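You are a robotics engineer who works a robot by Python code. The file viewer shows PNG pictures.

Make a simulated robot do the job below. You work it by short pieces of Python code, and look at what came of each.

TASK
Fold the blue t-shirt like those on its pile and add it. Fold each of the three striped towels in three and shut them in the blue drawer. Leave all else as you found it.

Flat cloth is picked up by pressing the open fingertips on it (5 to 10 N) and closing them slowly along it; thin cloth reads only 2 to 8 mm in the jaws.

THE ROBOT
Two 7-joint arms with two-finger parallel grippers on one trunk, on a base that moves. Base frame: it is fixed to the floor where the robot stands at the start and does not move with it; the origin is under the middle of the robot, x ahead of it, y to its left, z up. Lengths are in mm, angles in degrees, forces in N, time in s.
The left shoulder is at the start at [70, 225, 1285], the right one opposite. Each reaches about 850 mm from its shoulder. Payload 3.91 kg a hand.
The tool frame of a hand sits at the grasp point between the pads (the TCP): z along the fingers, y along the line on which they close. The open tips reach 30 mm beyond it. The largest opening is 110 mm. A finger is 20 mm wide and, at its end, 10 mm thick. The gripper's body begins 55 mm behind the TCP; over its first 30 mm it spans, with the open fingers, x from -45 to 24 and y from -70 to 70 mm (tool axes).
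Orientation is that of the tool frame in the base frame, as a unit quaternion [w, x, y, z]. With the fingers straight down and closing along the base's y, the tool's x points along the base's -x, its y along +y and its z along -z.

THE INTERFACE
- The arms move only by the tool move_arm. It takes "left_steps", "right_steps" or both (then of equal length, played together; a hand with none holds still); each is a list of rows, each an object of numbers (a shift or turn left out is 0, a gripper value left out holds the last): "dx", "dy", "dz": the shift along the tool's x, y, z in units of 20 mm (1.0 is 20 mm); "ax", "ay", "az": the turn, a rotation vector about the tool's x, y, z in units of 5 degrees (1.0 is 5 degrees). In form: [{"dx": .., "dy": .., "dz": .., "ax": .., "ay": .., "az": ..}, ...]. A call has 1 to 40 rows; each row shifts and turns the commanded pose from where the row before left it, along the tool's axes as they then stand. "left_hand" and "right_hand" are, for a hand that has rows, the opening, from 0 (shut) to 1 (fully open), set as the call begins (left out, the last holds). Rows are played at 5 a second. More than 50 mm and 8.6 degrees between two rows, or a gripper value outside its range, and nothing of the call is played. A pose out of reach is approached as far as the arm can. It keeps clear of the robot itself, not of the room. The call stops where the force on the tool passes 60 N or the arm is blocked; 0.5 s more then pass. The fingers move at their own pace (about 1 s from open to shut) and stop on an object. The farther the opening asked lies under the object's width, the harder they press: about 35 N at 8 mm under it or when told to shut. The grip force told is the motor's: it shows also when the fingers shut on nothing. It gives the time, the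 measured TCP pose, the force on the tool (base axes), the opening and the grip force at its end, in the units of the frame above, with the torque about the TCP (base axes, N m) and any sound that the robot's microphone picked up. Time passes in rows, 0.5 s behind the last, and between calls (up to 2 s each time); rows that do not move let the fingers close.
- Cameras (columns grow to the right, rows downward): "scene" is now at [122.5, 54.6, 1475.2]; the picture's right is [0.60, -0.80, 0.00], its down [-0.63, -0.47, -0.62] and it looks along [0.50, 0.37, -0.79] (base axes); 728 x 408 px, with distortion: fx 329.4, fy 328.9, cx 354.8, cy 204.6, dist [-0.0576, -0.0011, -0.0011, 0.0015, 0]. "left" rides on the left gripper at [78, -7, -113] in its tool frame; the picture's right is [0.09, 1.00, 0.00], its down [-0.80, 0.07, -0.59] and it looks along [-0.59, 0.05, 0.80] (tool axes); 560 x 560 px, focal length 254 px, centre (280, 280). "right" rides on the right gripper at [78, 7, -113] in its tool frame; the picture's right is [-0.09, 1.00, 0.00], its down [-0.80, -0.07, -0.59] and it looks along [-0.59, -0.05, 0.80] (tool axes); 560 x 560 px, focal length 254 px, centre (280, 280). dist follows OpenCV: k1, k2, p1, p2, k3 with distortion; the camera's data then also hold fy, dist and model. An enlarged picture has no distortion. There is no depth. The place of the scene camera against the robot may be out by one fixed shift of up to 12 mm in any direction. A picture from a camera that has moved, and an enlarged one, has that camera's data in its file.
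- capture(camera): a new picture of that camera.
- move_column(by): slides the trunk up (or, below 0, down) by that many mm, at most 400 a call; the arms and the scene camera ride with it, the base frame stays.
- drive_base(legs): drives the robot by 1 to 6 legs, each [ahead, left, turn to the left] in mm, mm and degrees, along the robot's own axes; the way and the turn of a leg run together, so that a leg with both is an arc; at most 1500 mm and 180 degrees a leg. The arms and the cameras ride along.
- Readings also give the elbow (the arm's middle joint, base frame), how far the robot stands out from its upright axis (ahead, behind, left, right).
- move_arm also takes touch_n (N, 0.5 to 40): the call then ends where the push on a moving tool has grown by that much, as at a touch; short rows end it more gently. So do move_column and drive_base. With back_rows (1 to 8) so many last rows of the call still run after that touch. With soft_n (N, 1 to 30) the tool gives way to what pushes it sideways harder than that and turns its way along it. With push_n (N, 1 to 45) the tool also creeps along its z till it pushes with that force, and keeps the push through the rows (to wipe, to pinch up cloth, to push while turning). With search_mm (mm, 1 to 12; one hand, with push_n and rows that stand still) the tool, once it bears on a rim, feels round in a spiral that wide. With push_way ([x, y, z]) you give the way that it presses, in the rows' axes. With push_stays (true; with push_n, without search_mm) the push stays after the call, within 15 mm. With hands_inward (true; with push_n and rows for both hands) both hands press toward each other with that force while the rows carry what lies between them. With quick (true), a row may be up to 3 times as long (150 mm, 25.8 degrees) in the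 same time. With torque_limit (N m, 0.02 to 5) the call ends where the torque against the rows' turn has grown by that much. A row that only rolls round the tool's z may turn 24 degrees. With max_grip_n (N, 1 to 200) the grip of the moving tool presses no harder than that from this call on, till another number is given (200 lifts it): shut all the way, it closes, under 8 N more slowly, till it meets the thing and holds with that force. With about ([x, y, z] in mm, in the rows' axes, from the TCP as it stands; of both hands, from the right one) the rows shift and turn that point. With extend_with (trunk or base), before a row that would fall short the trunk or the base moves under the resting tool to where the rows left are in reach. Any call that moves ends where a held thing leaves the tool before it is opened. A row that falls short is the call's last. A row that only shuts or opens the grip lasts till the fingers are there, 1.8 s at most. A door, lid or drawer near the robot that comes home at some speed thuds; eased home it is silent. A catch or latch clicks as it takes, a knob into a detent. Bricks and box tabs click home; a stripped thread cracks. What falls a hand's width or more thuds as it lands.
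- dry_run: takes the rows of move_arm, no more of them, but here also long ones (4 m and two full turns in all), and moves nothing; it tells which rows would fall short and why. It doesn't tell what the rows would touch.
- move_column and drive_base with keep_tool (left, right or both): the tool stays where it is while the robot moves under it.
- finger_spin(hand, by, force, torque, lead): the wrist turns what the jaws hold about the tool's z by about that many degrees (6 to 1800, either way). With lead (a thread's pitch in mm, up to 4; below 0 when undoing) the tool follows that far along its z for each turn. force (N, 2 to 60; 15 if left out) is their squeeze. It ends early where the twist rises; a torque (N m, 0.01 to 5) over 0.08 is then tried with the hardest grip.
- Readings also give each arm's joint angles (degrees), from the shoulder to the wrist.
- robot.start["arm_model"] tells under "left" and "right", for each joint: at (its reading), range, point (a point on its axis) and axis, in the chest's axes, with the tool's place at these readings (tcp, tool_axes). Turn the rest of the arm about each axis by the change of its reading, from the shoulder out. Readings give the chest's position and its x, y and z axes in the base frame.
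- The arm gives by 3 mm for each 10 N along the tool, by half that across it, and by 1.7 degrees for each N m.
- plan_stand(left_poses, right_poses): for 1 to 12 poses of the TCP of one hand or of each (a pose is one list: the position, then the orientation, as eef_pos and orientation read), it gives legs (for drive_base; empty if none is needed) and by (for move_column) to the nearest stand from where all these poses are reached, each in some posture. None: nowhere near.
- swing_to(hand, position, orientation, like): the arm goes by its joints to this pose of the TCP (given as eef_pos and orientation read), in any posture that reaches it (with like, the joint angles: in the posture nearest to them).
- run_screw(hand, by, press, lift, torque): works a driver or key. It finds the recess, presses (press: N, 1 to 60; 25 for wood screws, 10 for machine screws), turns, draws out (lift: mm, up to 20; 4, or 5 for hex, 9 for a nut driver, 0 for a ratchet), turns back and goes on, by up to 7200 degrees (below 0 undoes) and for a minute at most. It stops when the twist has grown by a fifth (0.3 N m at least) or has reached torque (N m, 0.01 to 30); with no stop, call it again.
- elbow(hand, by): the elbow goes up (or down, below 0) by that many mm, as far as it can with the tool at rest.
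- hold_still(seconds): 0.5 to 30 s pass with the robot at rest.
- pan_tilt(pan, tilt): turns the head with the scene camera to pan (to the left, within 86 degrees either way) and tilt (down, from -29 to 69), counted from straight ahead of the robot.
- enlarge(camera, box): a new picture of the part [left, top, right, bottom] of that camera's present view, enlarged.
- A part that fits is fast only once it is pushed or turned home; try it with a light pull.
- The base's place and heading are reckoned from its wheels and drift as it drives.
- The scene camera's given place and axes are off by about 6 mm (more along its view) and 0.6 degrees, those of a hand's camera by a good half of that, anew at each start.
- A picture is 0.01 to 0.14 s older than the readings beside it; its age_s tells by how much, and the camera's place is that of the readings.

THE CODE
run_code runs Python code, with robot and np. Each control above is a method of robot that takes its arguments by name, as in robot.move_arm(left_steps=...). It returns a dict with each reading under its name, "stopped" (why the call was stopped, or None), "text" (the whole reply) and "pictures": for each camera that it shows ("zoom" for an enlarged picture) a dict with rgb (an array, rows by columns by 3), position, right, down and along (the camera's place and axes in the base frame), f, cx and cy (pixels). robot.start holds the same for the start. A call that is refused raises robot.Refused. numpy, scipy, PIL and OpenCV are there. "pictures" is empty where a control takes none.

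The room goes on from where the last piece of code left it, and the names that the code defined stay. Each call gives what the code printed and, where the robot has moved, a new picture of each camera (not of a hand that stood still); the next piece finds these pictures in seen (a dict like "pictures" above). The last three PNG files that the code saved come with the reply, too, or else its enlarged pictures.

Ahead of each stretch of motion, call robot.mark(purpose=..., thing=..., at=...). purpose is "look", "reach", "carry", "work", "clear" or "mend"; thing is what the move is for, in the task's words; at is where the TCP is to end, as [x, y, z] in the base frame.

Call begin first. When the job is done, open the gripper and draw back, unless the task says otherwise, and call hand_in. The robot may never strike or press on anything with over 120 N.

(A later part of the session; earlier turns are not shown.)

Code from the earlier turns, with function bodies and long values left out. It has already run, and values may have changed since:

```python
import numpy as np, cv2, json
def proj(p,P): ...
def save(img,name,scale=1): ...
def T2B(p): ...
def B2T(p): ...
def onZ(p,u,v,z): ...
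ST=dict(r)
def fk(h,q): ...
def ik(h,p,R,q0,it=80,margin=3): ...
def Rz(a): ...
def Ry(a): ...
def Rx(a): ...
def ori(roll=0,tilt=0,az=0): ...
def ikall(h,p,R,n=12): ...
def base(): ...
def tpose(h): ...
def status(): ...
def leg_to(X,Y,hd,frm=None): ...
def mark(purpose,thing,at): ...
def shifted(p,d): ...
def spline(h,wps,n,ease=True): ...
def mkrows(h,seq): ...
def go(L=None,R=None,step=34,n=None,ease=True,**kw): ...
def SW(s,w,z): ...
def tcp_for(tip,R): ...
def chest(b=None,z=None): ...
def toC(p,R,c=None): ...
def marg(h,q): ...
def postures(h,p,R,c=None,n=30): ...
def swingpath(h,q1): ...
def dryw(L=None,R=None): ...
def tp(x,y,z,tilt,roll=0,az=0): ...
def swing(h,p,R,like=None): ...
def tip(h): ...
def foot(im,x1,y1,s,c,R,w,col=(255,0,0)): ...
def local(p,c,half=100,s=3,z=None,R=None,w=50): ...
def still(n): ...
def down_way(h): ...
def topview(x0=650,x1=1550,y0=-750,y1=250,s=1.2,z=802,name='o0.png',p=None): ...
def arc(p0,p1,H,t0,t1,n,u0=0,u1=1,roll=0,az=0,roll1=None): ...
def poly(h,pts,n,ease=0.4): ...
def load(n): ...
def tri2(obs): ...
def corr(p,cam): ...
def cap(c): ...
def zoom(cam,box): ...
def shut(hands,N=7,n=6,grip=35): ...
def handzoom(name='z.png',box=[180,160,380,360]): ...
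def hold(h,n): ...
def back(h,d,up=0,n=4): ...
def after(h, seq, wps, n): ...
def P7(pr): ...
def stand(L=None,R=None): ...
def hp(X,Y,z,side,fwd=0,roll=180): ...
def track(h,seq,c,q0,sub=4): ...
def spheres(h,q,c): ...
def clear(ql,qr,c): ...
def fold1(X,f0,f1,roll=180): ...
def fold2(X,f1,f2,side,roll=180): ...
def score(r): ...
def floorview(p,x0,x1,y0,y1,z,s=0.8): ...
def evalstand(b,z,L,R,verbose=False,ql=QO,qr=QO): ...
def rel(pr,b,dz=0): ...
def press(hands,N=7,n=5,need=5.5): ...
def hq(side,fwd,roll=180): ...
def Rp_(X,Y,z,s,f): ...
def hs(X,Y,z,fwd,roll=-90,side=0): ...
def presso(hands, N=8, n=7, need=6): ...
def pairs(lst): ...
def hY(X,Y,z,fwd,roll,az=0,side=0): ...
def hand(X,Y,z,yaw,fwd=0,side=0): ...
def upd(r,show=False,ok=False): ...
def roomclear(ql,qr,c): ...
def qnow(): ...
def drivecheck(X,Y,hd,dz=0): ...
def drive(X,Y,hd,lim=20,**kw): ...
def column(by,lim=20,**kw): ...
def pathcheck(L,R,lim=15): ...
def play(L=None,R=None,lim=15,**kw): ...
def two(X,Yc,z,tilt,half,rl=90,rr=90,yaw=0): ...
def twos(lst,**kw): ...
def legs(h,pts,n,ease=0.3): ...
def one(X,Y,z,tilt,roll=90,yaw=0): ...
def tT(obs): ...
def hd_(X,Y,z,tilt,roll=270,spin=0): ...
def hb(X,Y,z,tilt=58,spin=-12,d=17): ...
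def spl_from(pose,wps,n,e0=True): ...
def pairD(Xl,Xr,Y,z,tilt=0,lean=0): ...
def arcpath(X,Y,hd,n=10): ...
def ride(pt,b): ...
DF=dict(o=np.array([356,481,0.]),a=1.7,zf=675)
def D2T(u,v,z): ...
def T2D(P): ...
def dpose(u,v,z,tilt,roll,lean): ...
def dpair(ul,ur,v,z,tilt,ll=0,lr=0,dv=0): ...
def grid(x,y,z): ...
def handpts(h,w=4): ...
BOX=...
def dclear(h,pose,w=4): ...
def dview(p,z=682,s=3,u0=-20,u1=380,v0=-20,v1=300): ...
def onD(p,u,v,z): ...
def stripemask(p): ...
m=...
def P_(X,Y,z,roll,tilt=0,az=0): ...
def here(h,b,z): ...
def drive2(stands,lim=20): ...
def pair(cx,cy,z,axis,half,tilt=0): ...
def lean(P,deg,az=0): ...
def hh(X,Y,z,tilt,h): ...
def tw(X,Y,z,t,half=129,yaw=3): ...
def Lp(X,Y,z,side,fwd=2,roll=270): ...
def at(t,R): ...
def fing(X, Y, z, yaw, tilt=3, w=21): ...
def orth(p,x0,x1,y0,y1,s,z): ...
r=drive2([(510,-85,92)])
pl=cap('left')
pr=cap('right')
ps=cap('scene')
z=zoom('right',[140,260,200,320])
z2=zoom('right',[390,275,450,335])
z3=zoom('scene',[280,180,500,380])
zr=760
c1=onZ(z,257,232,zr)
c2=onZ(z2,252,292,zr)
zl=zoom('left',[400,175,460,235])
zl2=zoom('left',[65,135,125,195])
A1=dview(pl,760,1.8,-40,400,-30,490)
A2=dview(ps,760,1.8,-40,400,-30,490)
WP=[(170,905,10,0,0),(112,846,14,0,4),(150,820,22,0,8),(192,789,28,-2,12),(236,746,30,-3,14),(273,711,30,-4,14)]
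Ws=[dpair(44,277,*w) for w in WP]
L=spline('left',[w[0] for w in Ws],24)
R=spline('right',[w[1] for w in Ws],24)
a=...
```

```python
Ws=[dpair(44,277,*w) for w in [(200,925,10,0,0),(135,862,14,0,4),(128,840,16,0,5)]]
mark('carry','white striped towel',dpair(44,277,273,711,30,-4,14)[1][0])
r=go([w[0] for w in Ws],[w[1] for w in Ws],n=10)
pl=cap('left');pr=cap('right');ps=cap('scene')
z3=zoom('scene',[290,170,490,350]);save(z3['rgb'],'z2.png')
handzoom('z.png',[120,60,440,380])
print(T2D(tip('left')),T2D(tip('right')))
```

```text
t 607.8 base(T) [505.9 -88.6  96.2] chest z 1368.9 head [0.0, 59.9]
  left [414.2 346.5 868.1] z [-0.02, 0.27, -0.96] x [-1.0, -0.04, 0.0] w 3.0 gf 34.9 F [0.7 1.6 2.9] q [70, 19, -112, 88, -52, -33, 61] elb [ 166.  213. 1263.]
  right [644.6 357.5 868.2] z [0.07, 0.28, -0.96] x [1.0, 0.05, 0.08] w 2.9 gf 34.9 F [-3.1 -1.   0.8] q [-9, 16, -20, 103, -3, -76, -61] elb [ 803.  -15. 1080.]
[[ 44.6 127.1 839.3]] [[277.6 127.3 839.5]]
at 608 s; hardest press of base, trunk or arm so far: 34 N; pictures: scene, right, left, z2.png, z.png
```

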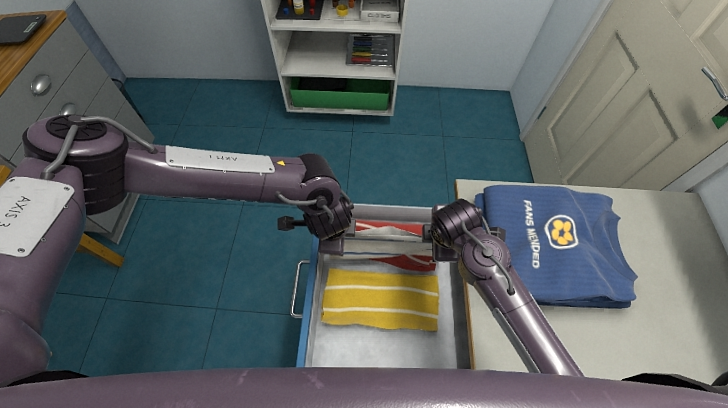

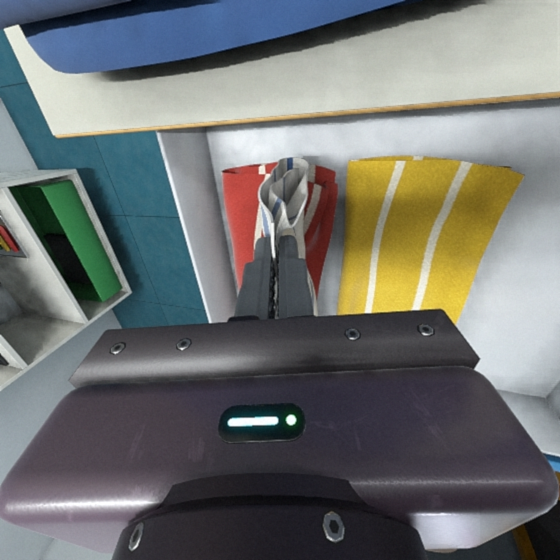

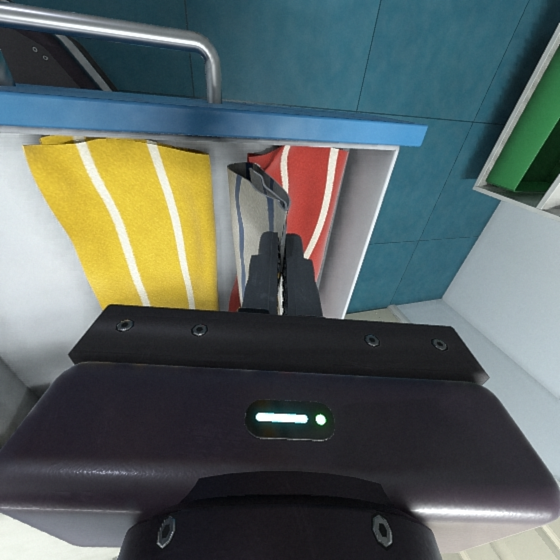

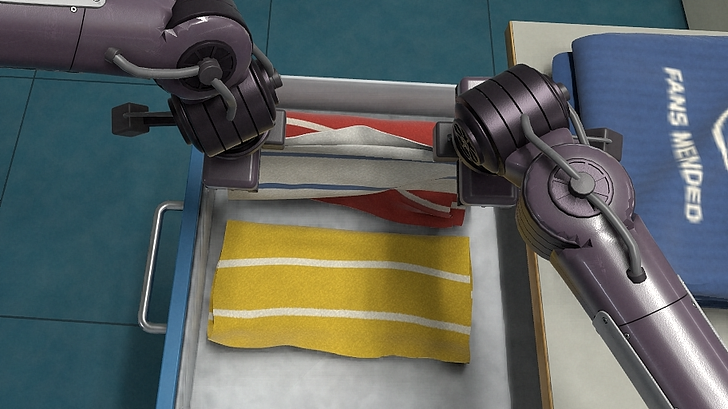

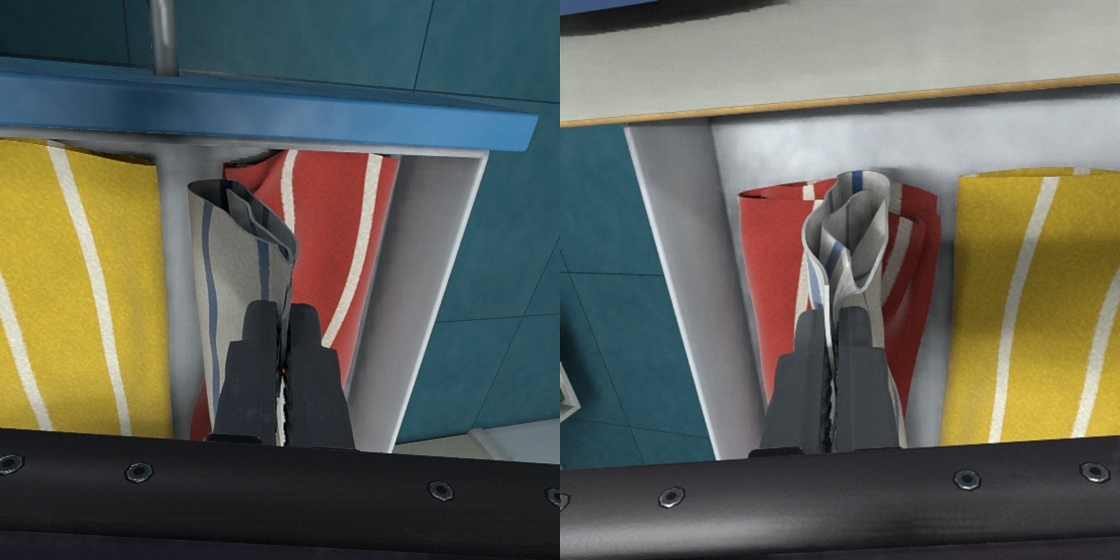

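```python
for zz in (740,728,715):
    print(zz,'L',T2D(onZ(pl,229,164,zz)).round(),T2D(onZ(pl,246,162,zz)).round(),'R',T2D(onZ(pr,279,159,zz)).round(),T2D(onZ(pr,305,159,zz)).round(),'scene',T2D(onZ(z3,262,198,zz)).round(),T2D(onZ(z3,350,196,zz)).round(),T2D(onZ(z3,450,191,zz)).round())
# height of yellow top by stripe ends
print('yellow stripe end right',T2D(tT([(pr,401,161),(z3,470,279)])[0]) if True else '')
print('yellow far right corner',T2D(tT([(pr,349,161),(z3,469,237)])[0]))
print('yellow far left corner',T2D(tT([(pl,210,155),(z3,227,221)])[0]))
print('yellow near left',T2D(tT([(pl,24,147),(z3,208,340)])[0]))
```

```text
740 L [[ 18. 146. 740.]] [[ 16. 132. 740.]] R [[319. 101. 740.]] [[318. 124. 740.]] scene [[ 63. 153. 740.]] [[165. 144. 740.]] [[282. 131. 740.]]
728 L [[ 21. 145. 728.]] [[ 19. 130. 728.]] R [[317.  97. 728.]] [[317. 122. 728.]] scene [[ 62. 149. 728.]] [[166. 140. 728.]] [[284. 126. 728.]]
715 L [[ 24. 143. 715.]] [[ 22. 127. 715.]] R [[316.  93. 715.]] [[315. 119. 715.]] scene [[ 62. 144. 715.]] [[167. 135. 715.]] [[287. 121. 715.]]
yellow stripe end right [[309.3 212.7 679.6]]
yellow far right corner [[311.  162.8 684.9]]
yellow far left corner [[ 21.1 160.7 679.7]]
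yellow near left [[ 15.9 306.1 698.5]]
at 608 s; hardest press of base, trunk or arm so far: 34 N; pictures: none, as the robot has not moved
```

```python
WL=[(142,815,21,0),(161,797,25,-1),(193,774,28,-2),(236,738,30,-3),(274,710,30,-4)]
WR=[(158,818,21,8),(180,797,25,10),(205,774,28,12),(240,738,30,14),(274,710,30,14)]
wl=[dpair(44,277,v,z,t,l,0)[0] for v,z,t,l in WL];wr=[dpair(44,277,v,z,t,0,l)[1] for v,z,t,l in WR]
L=spline('left',wl,15);R=spline('right',wr,15)
print([min(list(dclear('left',x).values())+[99]) for x in L],[min(list(dclear('right',x).values())+[99]) for x in R])
if dryw(L,R):
    mark('carry','white striped towel',wr[-1][0])
    r=play(L,R)
    pl=cap('left');pr=cap('right');ps=cap('scene')
    z3=zoom('scene',[290,200,490,380]);save(z3['rgb'],'z2.png')
    handzoom('z.png',[60,60,500,400])
    print(r['stopped'],T2D(tip('left')),T2D(tip('right')))
```

```text
[99, 99, 99, 99, 38, 35, 34, 34, 32, 25, 22, 22, 22, 23, 23] [99, 99, 99, 99, 99, 99, 99, 99, 99, 99, 99, 99, 34, 27, 22]
DRY: every row is in reach
t 611.4 base(T) [505.9 -88.6  96.2] chest z 1369.7 head [0.0, 59.9]
  left [424.1 193.2 736.1] z [-0.08, 0.5, -0.86] x [-1.0, -0.05, 0.07] w 3.0 gf 35.0 F [-0.8  2.1  2. ] q [51, 8, -137, 83, -21, -62, 60] elb [ 220.  172. 1172.]
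  right [647.7 202.8 736. ] z [0.18, 0.51, -0.84] x [0.97, 0.05, 0.24] w 2.9 gf 34.9 F [-2.2 -1.1 -0.2] q [-4, 31, -76, 85, 50, -51, -53] elb [ 862.    6. 1104.]
None [[ 45.2 273.9 710.2]] [[277.1 275.2 710.9]]
at 612 s; hardest press of base, trunk or arm so far: 34 N; pictures: scene, right, left, z2.png, z.png
```

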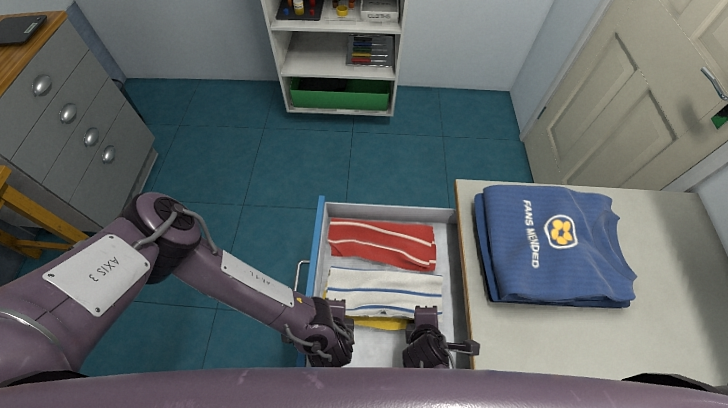

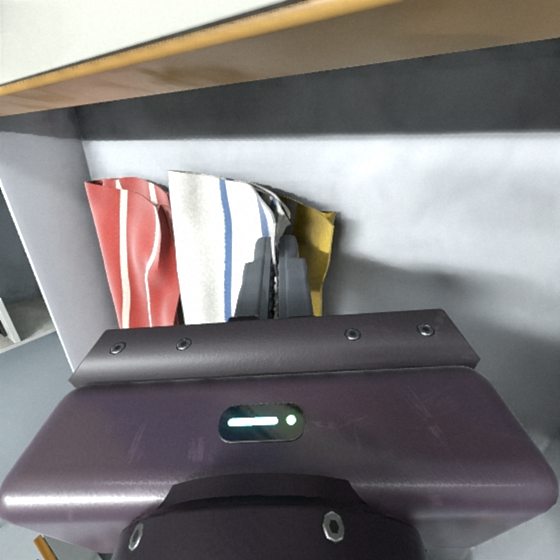

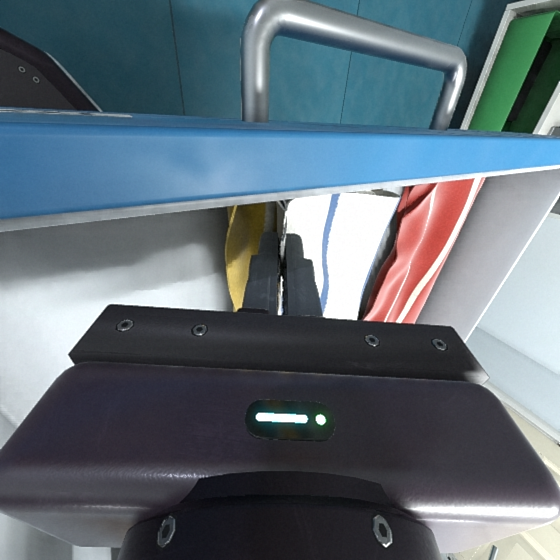

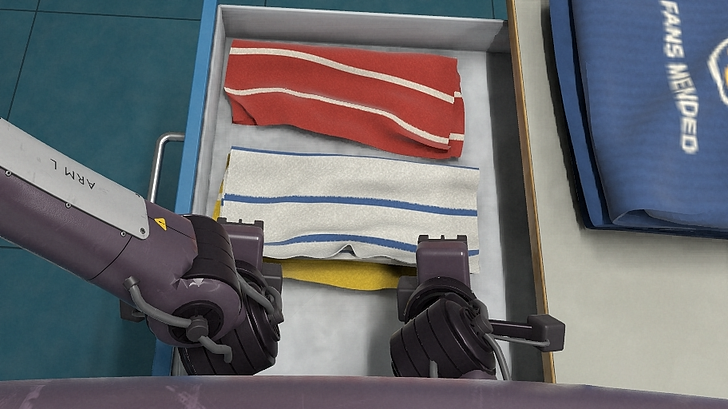

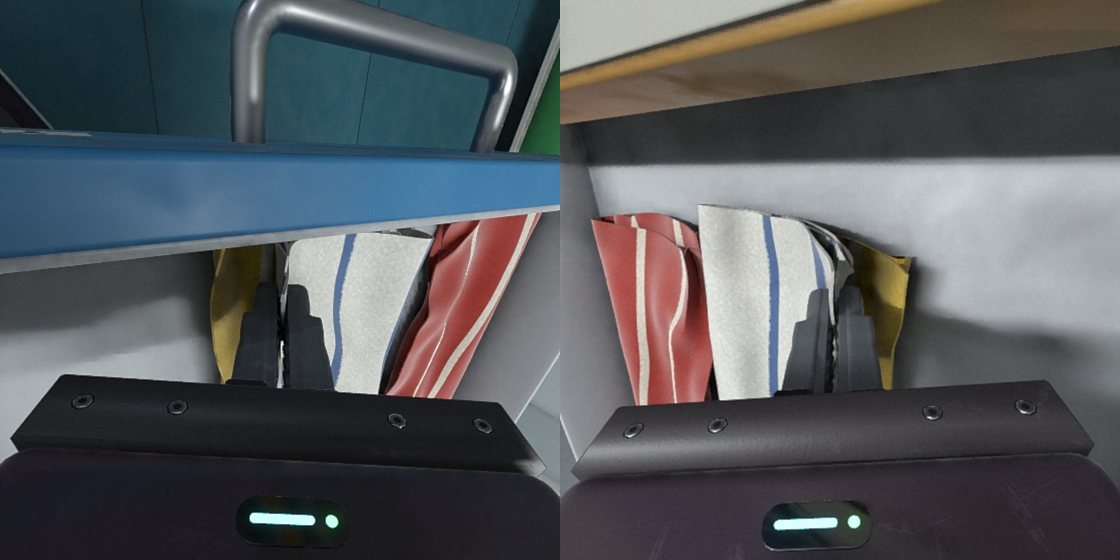

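```python
W=[dpair(44,277,*w) for w in [(277,710,31,-4,14),(313,709,31,-4,14),(325,748,22,-2,10),(325,845,10,0,4)]]
L=hold('left',1)+spline('left',[W[0][0]],3)+spl_from(W[0][0],[w[0] for w in W[1:]],12)
R=hold('right',1)+spline('right',[W[0][1]],3)+spl_from(W[0][1],[w[1] for w in W[1:]],12)
print([min(list(dclear('left',x,21).values())+[99]) for x in L],[min(list(dclear('right',x,21).values())+[99]) for x in R])
if dryw(L,R):
    mark('clear','white striped towel',W[-1][1][0])
    r=play(L,R,lg=0.19,rg=0.19)
    pl=cap('left');pr=cap('right');ps=cap('scene')
    z3=zoom('scene',[290,200,490,380]);save(z3['rgb'],'z2.png')
    save(np.hstack([dview(z3,695,2.2,-30,370,-20,380),dview(pr,695,2.2,-30,370,-20,380)]),'o1.png')
    print(r['stopped'],T2D(tip('left')),T2D(tip('right')))
```

```text
[19, 19, 19, 19, 18, 18, 12, 21, 25, 34, 34, 35, 99, 99, 99, 99] [18, 18, 18, 17, 17, 14, 11, 14, 23, 38, 99, 99, 99, 99, 99, 99]
DRY: every row is in reach
t 615.6 base(T) [505.9 -88.6  96.2] chest z 1369.3 head [0.0, 59.9]
  left [422.3 152.  874.4] z [-0.01, 0.17, -0.99] x [-1.0, -0.06, -0.0] w 21.0 gf 0.0 F [-0.3  0.9  2.1] q [50, 27, -103, 112, -70, -55, 77] elb [ 132.  145. 1188.]
  right [653.7 164.4 874.8] z [0.06, 0.17, -0.98] x [1.0, 0.05, 0.07] w 20.8 gf 0.1 F [-0.6 -2.2 -0.8] q [-33, 37, -33, 125, 10, -75, -48] elb [ 906.  -95. 1154.]
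None [[ 43.2 324.9 844.8]] [[277.1 323.8 845.3]]
at 616 s; hardest press of base, trunk or arm so far: 34 N; pictures: scene, right, left, z2.png, o1.png
```

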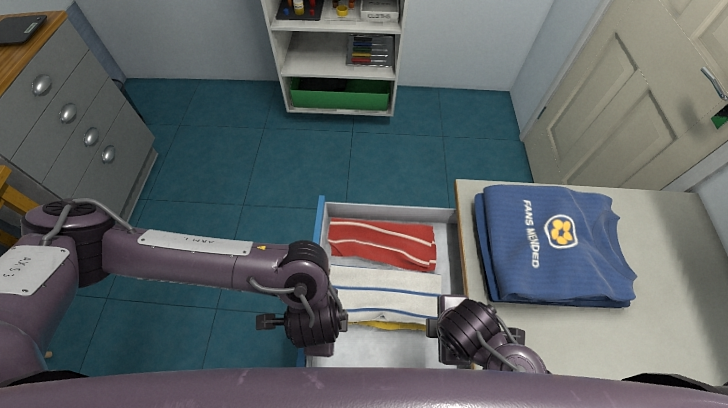

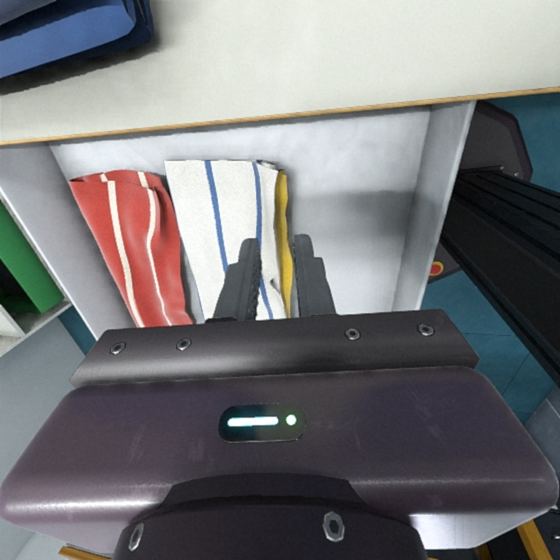

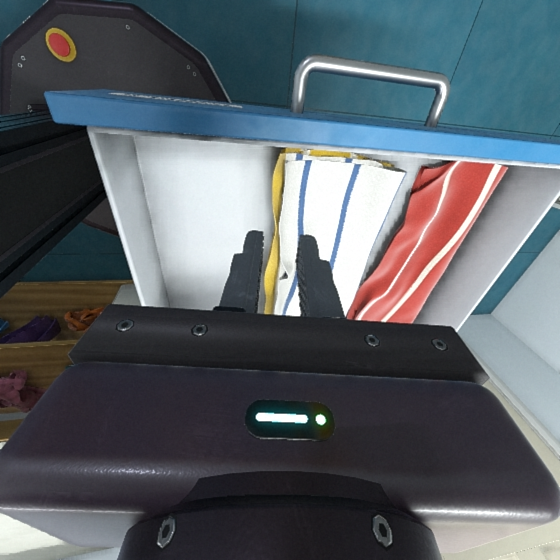

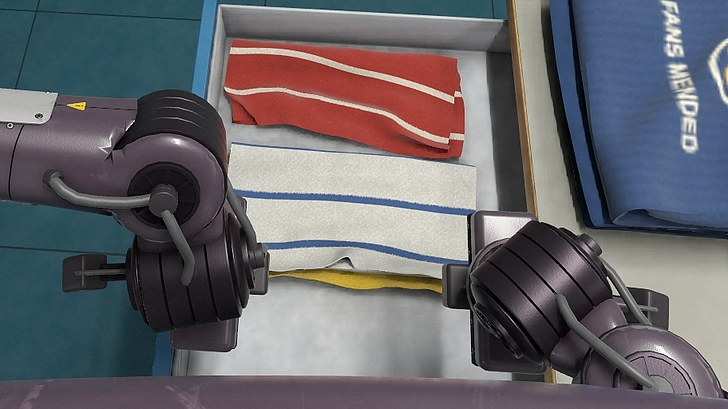

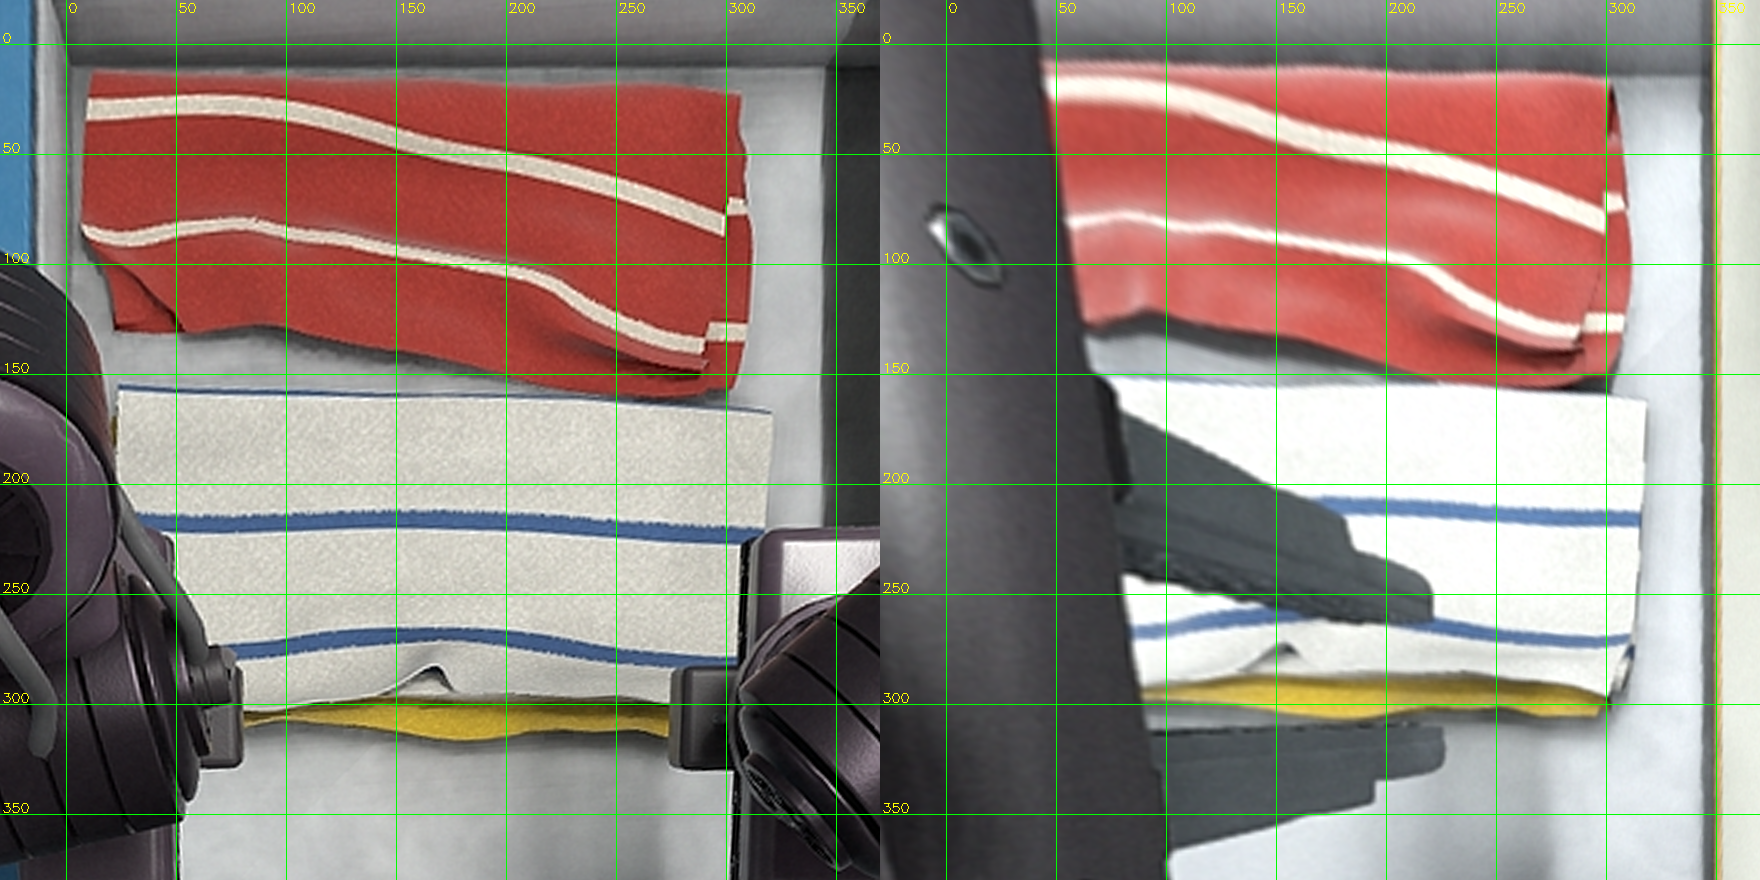

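```python
a=zoom('right',[60,140,200,280]);b=zoom('right',[200,140,320,260]);c=zoom('right',[100,220,220,340])
save(np.hstack([a['rgb'],b['rgb'],c['rgb']]),'z.png')
a=zoom('left',[390,140,520,270]);b=zoom('left',[255,130,395,270]);c=zoom('left',[330,210,460,340])
save(np.hstack([a['rgb'],b['rgb'],c['rgb']]),'z2.png')
a=zoom('scene',[320,208,445,280]);save(a['rgb'],'z3.png',1.6)
```

```text
at 616 s; hardest press of base, trunk or arm so far: 34 N; pictures: z.png, z2.png, z3.png
```

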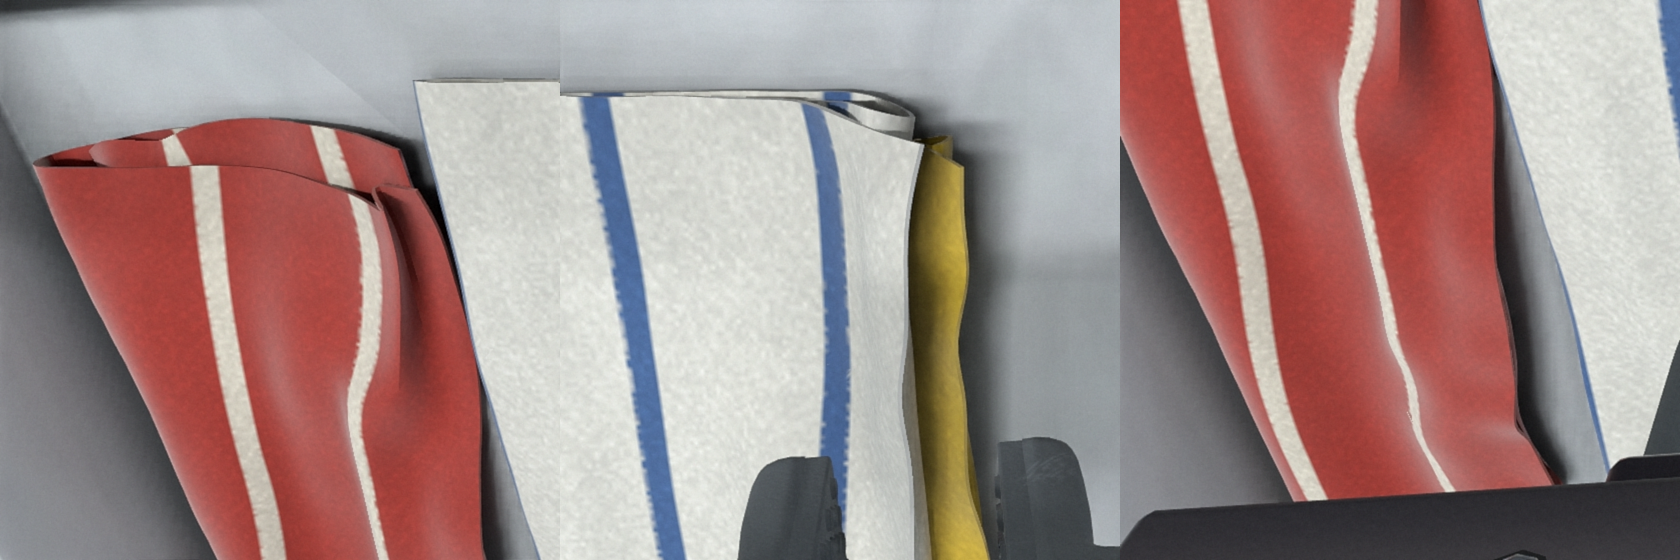

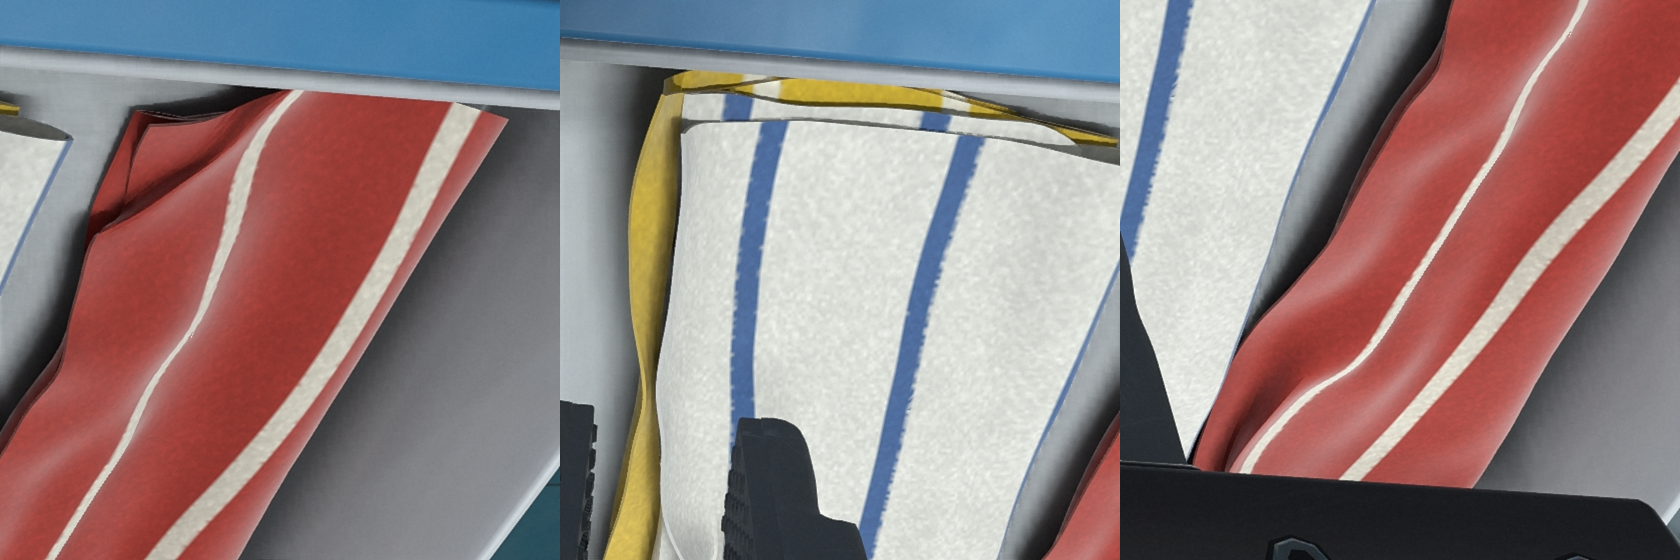

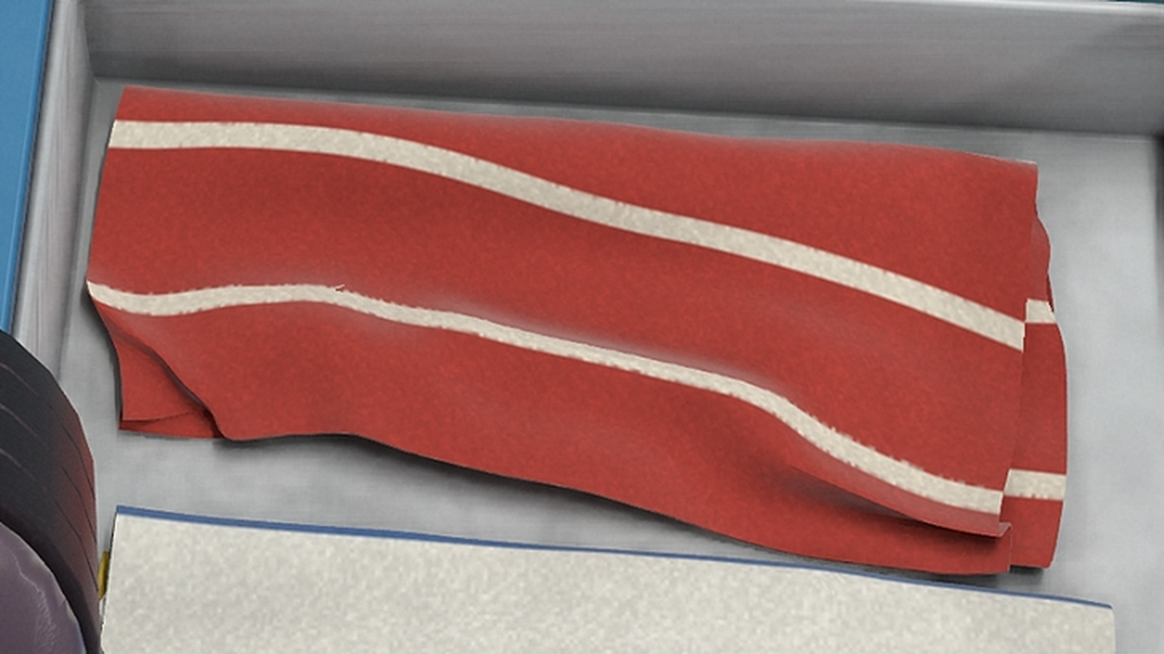

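```python
import cv2
zs=zoom('scene',[315,205,455,345])
def dortho(p,z,s=3,u0=-10,u1=340,v0=-10,v1=330):
    U,V=np.meshgrid(np.arange(u0,u1,1/s),np.arange(v0,v1,1/s))
    P=D2T(np.c_[U.ravel(),V.ravel(),np.full(U.size,z)])
    PB=np.array([T2B(P[0])]);M=np.array([T2B(e)-T2B([0,0,0]) for e in np.eye(3)]);PB=P@M+T2B([0,0,0])
    uv=proj(p,PB).astype(np.float32)
    return cv2.remap(p['rgb'],uv[:,0].reshape(U.shape),uv[:,1].reshape(U.shape),cv2.INTER_LINEAR)
im=dortho(zs,692).astype(int)
m=((im[...,0]>im[...,1]*1.6)&(im[...,0]>60)).astype(np.uint8)
m=cv2.morphologyEx(m,cv2.MORPH_CLOSE,np.ones((41,5),np.uint8))
cs,_=cv2.findContours(m,cv2.RETR_EXTERNAL,cv2.CHAIN_APPROX_NONE);c=max(cs,key=cv2.contourArea)
print('area',cv2.contourArea(c)/9,'hull',cv2.contourArea(cv2.convexHull(c))/9,'rect',np.array(cv2.minAreaRect(c)[1])/3)
for u in (30,60,100,150,200,250,290):
    col=np.where(m[:,int((u+10)*3)])[0];print(u,round(col.min()/3-10),round(col.max()/3-10),round((col.max()-col.min())/3))
# stripes' height from left/right/scene views
def stripes(p,z,u):
    im=dortho(p,z,2,u-3,u+3,0,150).astype(float).mean(1)
    g=im[:,1];w=(g>140)&(im[:,0]>170)
    from scipy.ndimage import label
    lab,n=label(w);return [round(np.mean(np.where(lab==k)[0])/2,1) for k in range(1,n+1) if 3<(lab==k).sum()<40]
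for u in (40,80,120,160,200,240,280):
    print(u,'scene',stripes(zs,695,u),'right',stripes(pr,695,u),'left',stripes(pl,695,u))
print([T2D(B2T(np.array(p['position']))).round() for p in (zs,pr,pl)])
```

```text
Traceback (most recent call last):
  File "code235", line 10, in <module>
    im=dortho(zs,692).astype(int)
       ~~~~~~^^^^^^^^
  File "code235", line 6, in dortho
    P=D2T(np.c_[U.ravel(),V.ravel(),np.full(U.size,z)])
TypeError: D2T() missing 2 required positional arguments: 'v' and 'z'
at 616 s; hardest press of base, trunk or arm so far: 34 N; pictures: 923_zoom.png
```

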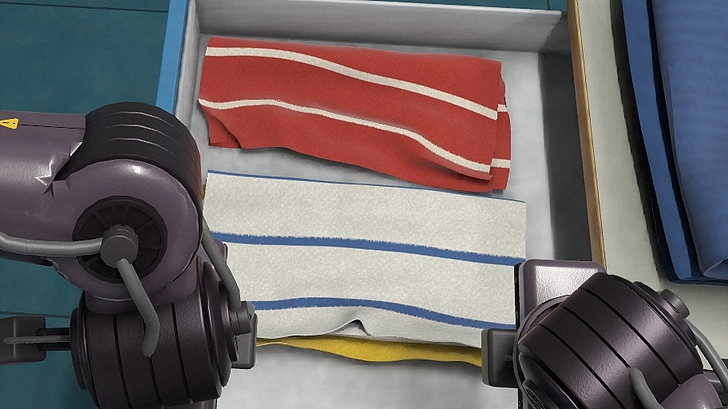

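```python
def dortho(p,z,s=3,u0=-10,u1=340,v0=-10,v1=330):
    U,V=np.meshgrid(np.arange(u0,u1,1/s),np.arange(v0,v1,1/s))
    f=lambda u,v: np.array(T2B(np.array(D2T(u,v,z),float).ravel()),float).ravel()
    o=f(0,0);eu=f(1,0)-o;ev=f(0,1)-o
    PB=o+U.reshape(-1,1)*eu+V.reshape(-1,1)*ev
    uv=proj(p,PB).astype(np.float32)
    return cv2.remap(p['rgb'],uv[:,0].reshape(U.shape),uv[:,1].reshape(U.shape),cv2.INTER_LINEAR)
im=dortho(zs,692).astype(int)
m=((im[...,0]>im[...,1]*1.6)&(im[...,0]>60)).astype(np.uint8)
m=cv2.morphologyEx(m,cv2.MORPH_CLOSE,np.ones((41,5),np.uint8))
cs,_=cv2.findContours(m,cv2.RETR_EXTERNAL,cv2.CHAIN_APPROX_NONE);c=max(cs,key=cv2.contourArea)
print('area',cv2.contourArea(c)/9,'hull',cv2.contourArea(cv2.convexHull(c))/9,'rect',np.array(cv2.minAreaRect(c)[1])/3)
for u in (30,60,100,150,200,250,290):
    col=np.where(m[:,int((u+10)*3)])[0];print(u,round(col.min()/3-10),round(col.max()/3-10),round((col.max()-col.min())/3))
from scipy.ndimage import label
def stripes(p,z,u):
    im=dortho(p,z,2,u-3,u+3,0,150).astype(float).mean(1)
    g=im[:,1];w=(g>140)&(im[:,0]>170)
    lab,n=label(w);return [round(float(np.mean(np.where(lab==k)[0])/2),1) for k in range(1,n+1) if 3<(lab==k).sum()<40]
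for u in (40,80,120,160,200,240,280):
    print(u,'scene',stripes(zs,695,u),'right',stripes(pr,695,u),'left',stripes(pl,695,u))
print([T2D(B2T(np.array(p['position']))).round() for p in (zs,pr,pl)])
save(im.astype(np.uint8),'o1.png')
```

```text
area 37509.11111111111 hull 39252.055555555555 rect [306.1 142.6]
30 12 129 117
60 14 130 117
100 15 128 114
150 16 139 123
200 18 149 131
250 17 158 141
290 20 157 138
40 scene [28.2, 86.8, 143.2] right [] left [11.8, 22.2, 85.8, 104.5, 141.2]
80 scene [27.8, 81.5, 143.0] right [18.0, 78.5, 145.0] left [19.5, 80.2, 143.5]
120 scene [34.2, 88.0, 148.8] right [12.5, 27.5, 82.2, 145.5] left [15.0, 29.2, 85.0, 104.0, 147.8]
160 scene [45.5, 95.2] right [13.0, 40.8, 89.0] left [16.8, 44.2, 92.2, 120.5]
200 scene [53.2, 102.5] right [14.5, 49.5, 95.2] left [18.5, 54.0, 98.8]
240 scene [62.5, 121.2] right [15.2, 59.5, 116.8] left [20.2, 66.5, 122.5]
280 scene [75.0, 135.8] right [15.2, 73.0, 131.5] left [20.2, 81.2]
[array([[ 108.,  456., 1548.]]), array([[348., 356., 989.]]), array([[-35., 356., 984.]])]
at 616 s; hardest press of base, trunk or arm so far: 34 N; pictures: o1.png
```

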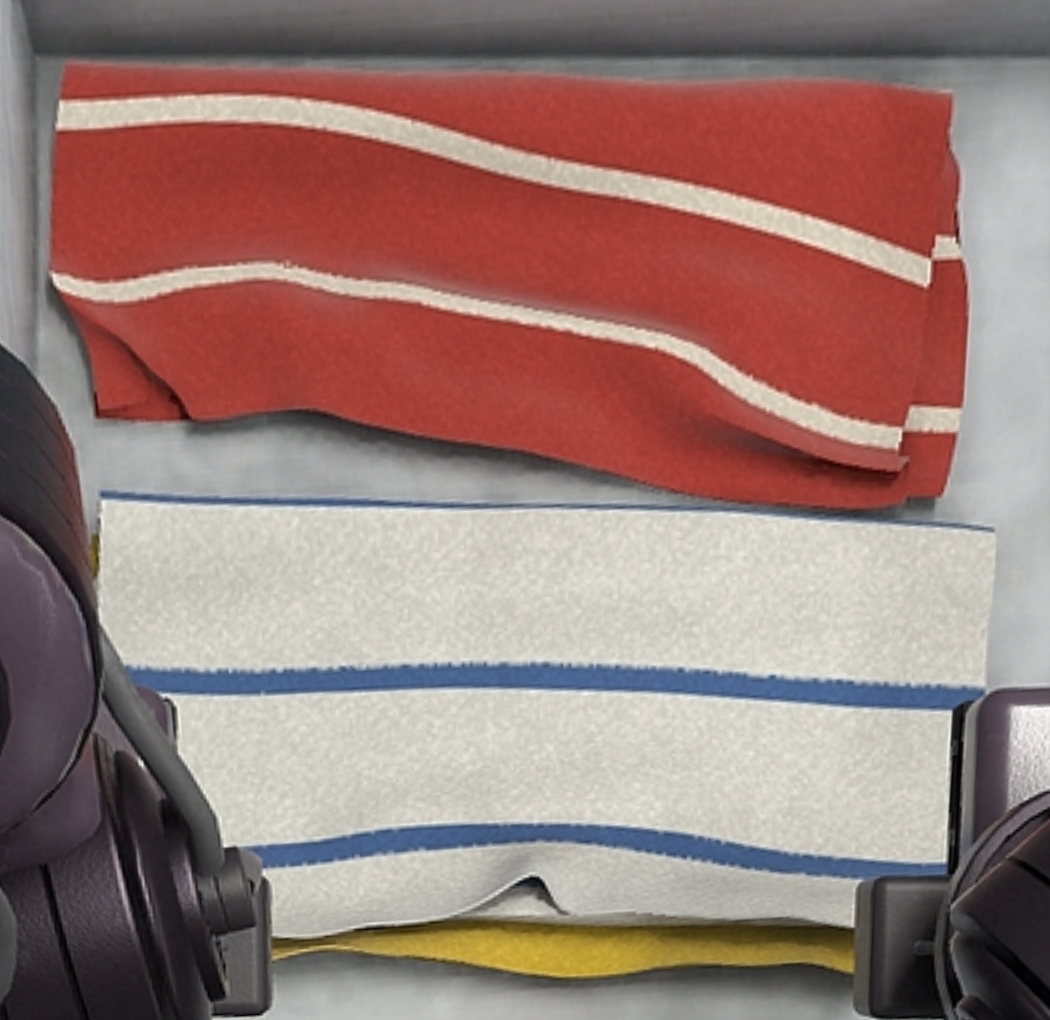

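```python
def D2(u,v,z,tilt,h,ln=0): return dpair(u,u,v,z,tilt,ln,ln)[0 if h=='left' else 1]
for nm,P,h,w in [('push0',D2(255,62,686,10,'right',0),'right',21),('push1',D2(255,48,686,10,'right',0),'right',21),
                 ('scoopR',D2(260,126,679,3.5,'right',0),'right',46),('scoopR3',D2(260,126,679,3.5,'right',3),'right',46),('scoopL',D2(64,115,679,3.5,'left'),'left',46)]:
    print(nm,dclear(h,P,w))
R=spline('right',[D2(262,150,790,10,'right',2),D2(255,66,725,10,'right'),D2(255,62,686,10,'right'),D2(255,48,686,10,'right'),D2(256,70,722,8,'right'),D2(260,126,722,3.5,'right'),D2(260,126,678,3.5,'right')],24)
L=spline('left',[D2(58,170,810,6,'left'),D2(64,115,740,3.5,'left'),D2(64,115,678,3.5,'left')],24)
dryw(L,R)
```

```text
push0 {'table': 14, 'pile': 16, 'far': 17, 'floor': 2}
push1 {'table': 14, 'pile': 16, 'far': 16, 'floor': 2}
scoopR {'table': 11, 'pile': 11, 'floor': -3}
scoopR3 {'table': 17, 'pile': 18, 'floor': -4}
scoopL {'front': 37, 'floor': -3}
DRY: every row is in reach
at 616 s; hardest press of base, trunk or arm so far: 34 N; pictures: scene
```

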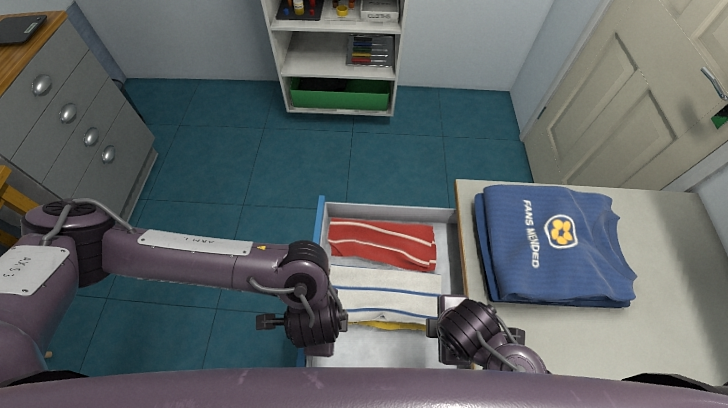

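```python
wr=[D2(262,170,815,10,'right',4),D2(254,68,745,9,'right',3),D2(254,60,692,8,'right',3)]
wl=[D2(56,200,830,7,'left'),D2(63,122,775,4,'left'),D2(64,116,735,3.5,'left')]
R=spline('right',wr,13);L=spline('left',wl,13)
print([min(list(dclear('left',x,46).values())+[99]) for x in L],[min(list(dclear('right',x,21).values())+[99]) for x in R])
if dryw(L,R):
    mark('mend','red striped towel',wr[-1][0])
    r=play(L,R,lg=0.42)
    pl=cap('left');pr=cap('right')
    handzoom('z.png',[100,100,460,400])
    print(r['stopped'],T2D(tip('left')),T2D(tip('right')))
```

```text
[99, 99, 99, 99, 99, 99, 99, 99, 99, 99, 99, 99, 99] [99, 99, 99, 99, 99, 99, 99, 99, 99, 32, 24, 24, 9]
DRY: every row is in reach
t 618.7 base(T) [505.9 -88.6  96.2] chest z 1369.2 head [0.0, 59.9]
  left [432.6 365.6 765.8] z [-0.01, 0.07, -1.0] x [-1.0, -0.04, 0.0] w 46.0 gf 0.1 F [-0.5  1.2  2.4] q [52, 5, -98, 49, -53, -23, 36] elb [ 244.  187. 1183.]
  right [618.  426.6 720.8] z [0.04, 0.14, -0.99] x [1.0, 0.05, 0.05] w 20.8 gf 0.1 F [-0.2 -1.6  0.7] q [16, 4, -20, 51, -6, -57, -62] elb [ 724.  102. 1086.]
None [[ 63.9 115.1 735.9]] [[253.5  61.1 691.1]]
at 619 s; hardest press of base, trunk or arm so far: 34 N; pictures: scene, right, left, z.png
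```

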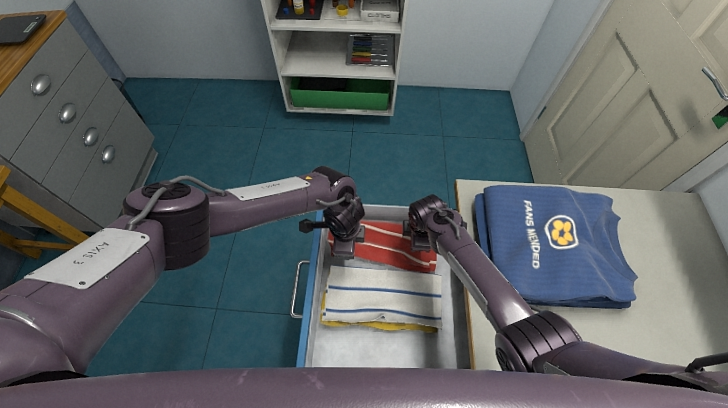

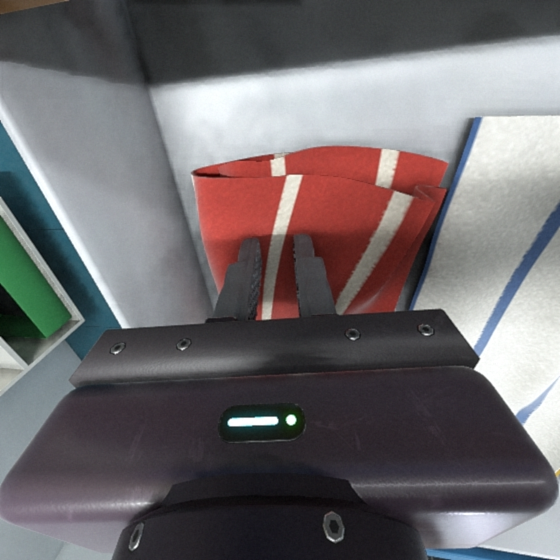

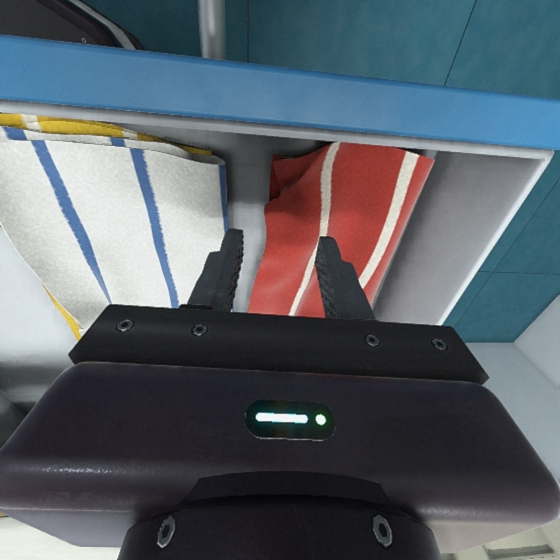

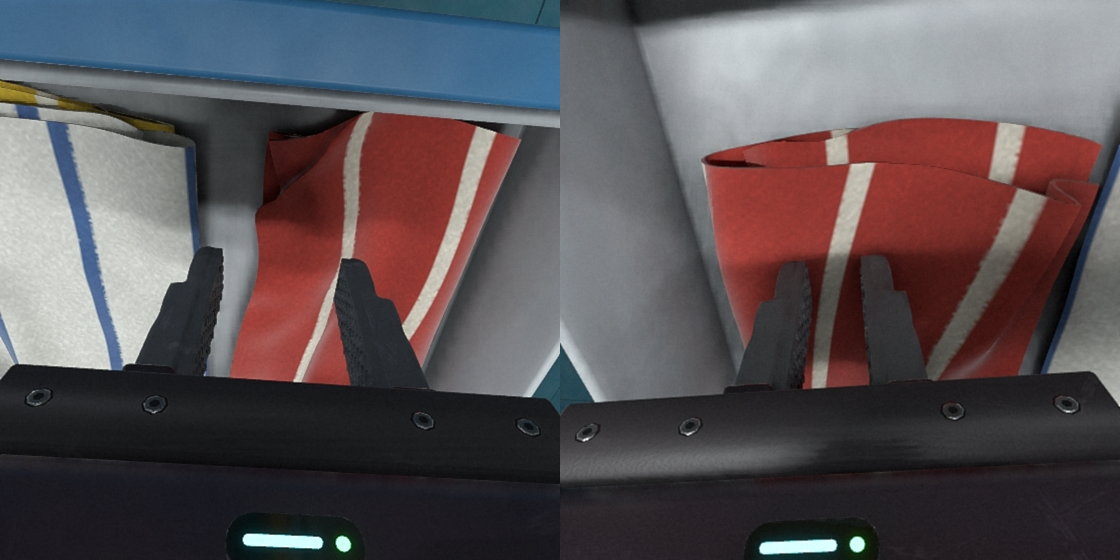

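```python
P0=D2(254,60,689,8,'right',3)
upd(robot.move_arm(right_steps=still(5),push_n=5,push_way=down_way('right')),False)
t=T2D(tip('right'))[0];print(t,ST['right_wrist_force'])
if ST['right_wrist_force'][2]<2.5:
    upd(robot.move_arm(right_steps=still(4),push_n=5,push_way=down_way('right')),False)
    t=T2D(tip('right'))[0];print(t,ST['right_wrist_force'])
P1=D2(t[0],t[1]-12,t[2],8,'right',3)
print(dclear('right',P1,21))
r=play(R=spline('right',[P1],4),push_n=5,push_way=down_way('right'))
pr=cap('right');pl=cap('left')
save(np.hstack([dortho(pl,690,3,0,160,-10,200),dortho(pr,690,3,170,340,-10,200)]),'o1.png')
print(T2D(tip('right')))
```

```text
[253.3  60.8 686.6] [0.2, -2.0, 3.1]
{'table': 22, 'pile': 25, 'far': 13, 'floor': 3}
t 621.5 base(T) [506.  -88.6  96.2] chest z 1369.2 head [0.0, 59.9]
  left [433.2 365.4 766.1] z [-0.01, 0.07, -1.0] x [-1.0, -0.04, 0.0] w 46.0 gf 0.1 F [-1.5  1.   2.9] q [52, 4, -98, 49, -53, -23, 36] elb [ 245.  187. 1183.]
  right [616.6 438.9 715.9] z [0.04, 0.14, -0.99] x [1.0, 0.05, 0.05] w 20.8 gf 0.1 F [-1.6 -3.1  4.3] q [19, 3, -20, 44, -6, -55, -63] elb [ 717.  120. 1093.]
[[252.7  48.7 686.2]]
at 622 s; hardest press of base, trunk or arm so far: 34 N; pictures: scene, right, o1.png
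```

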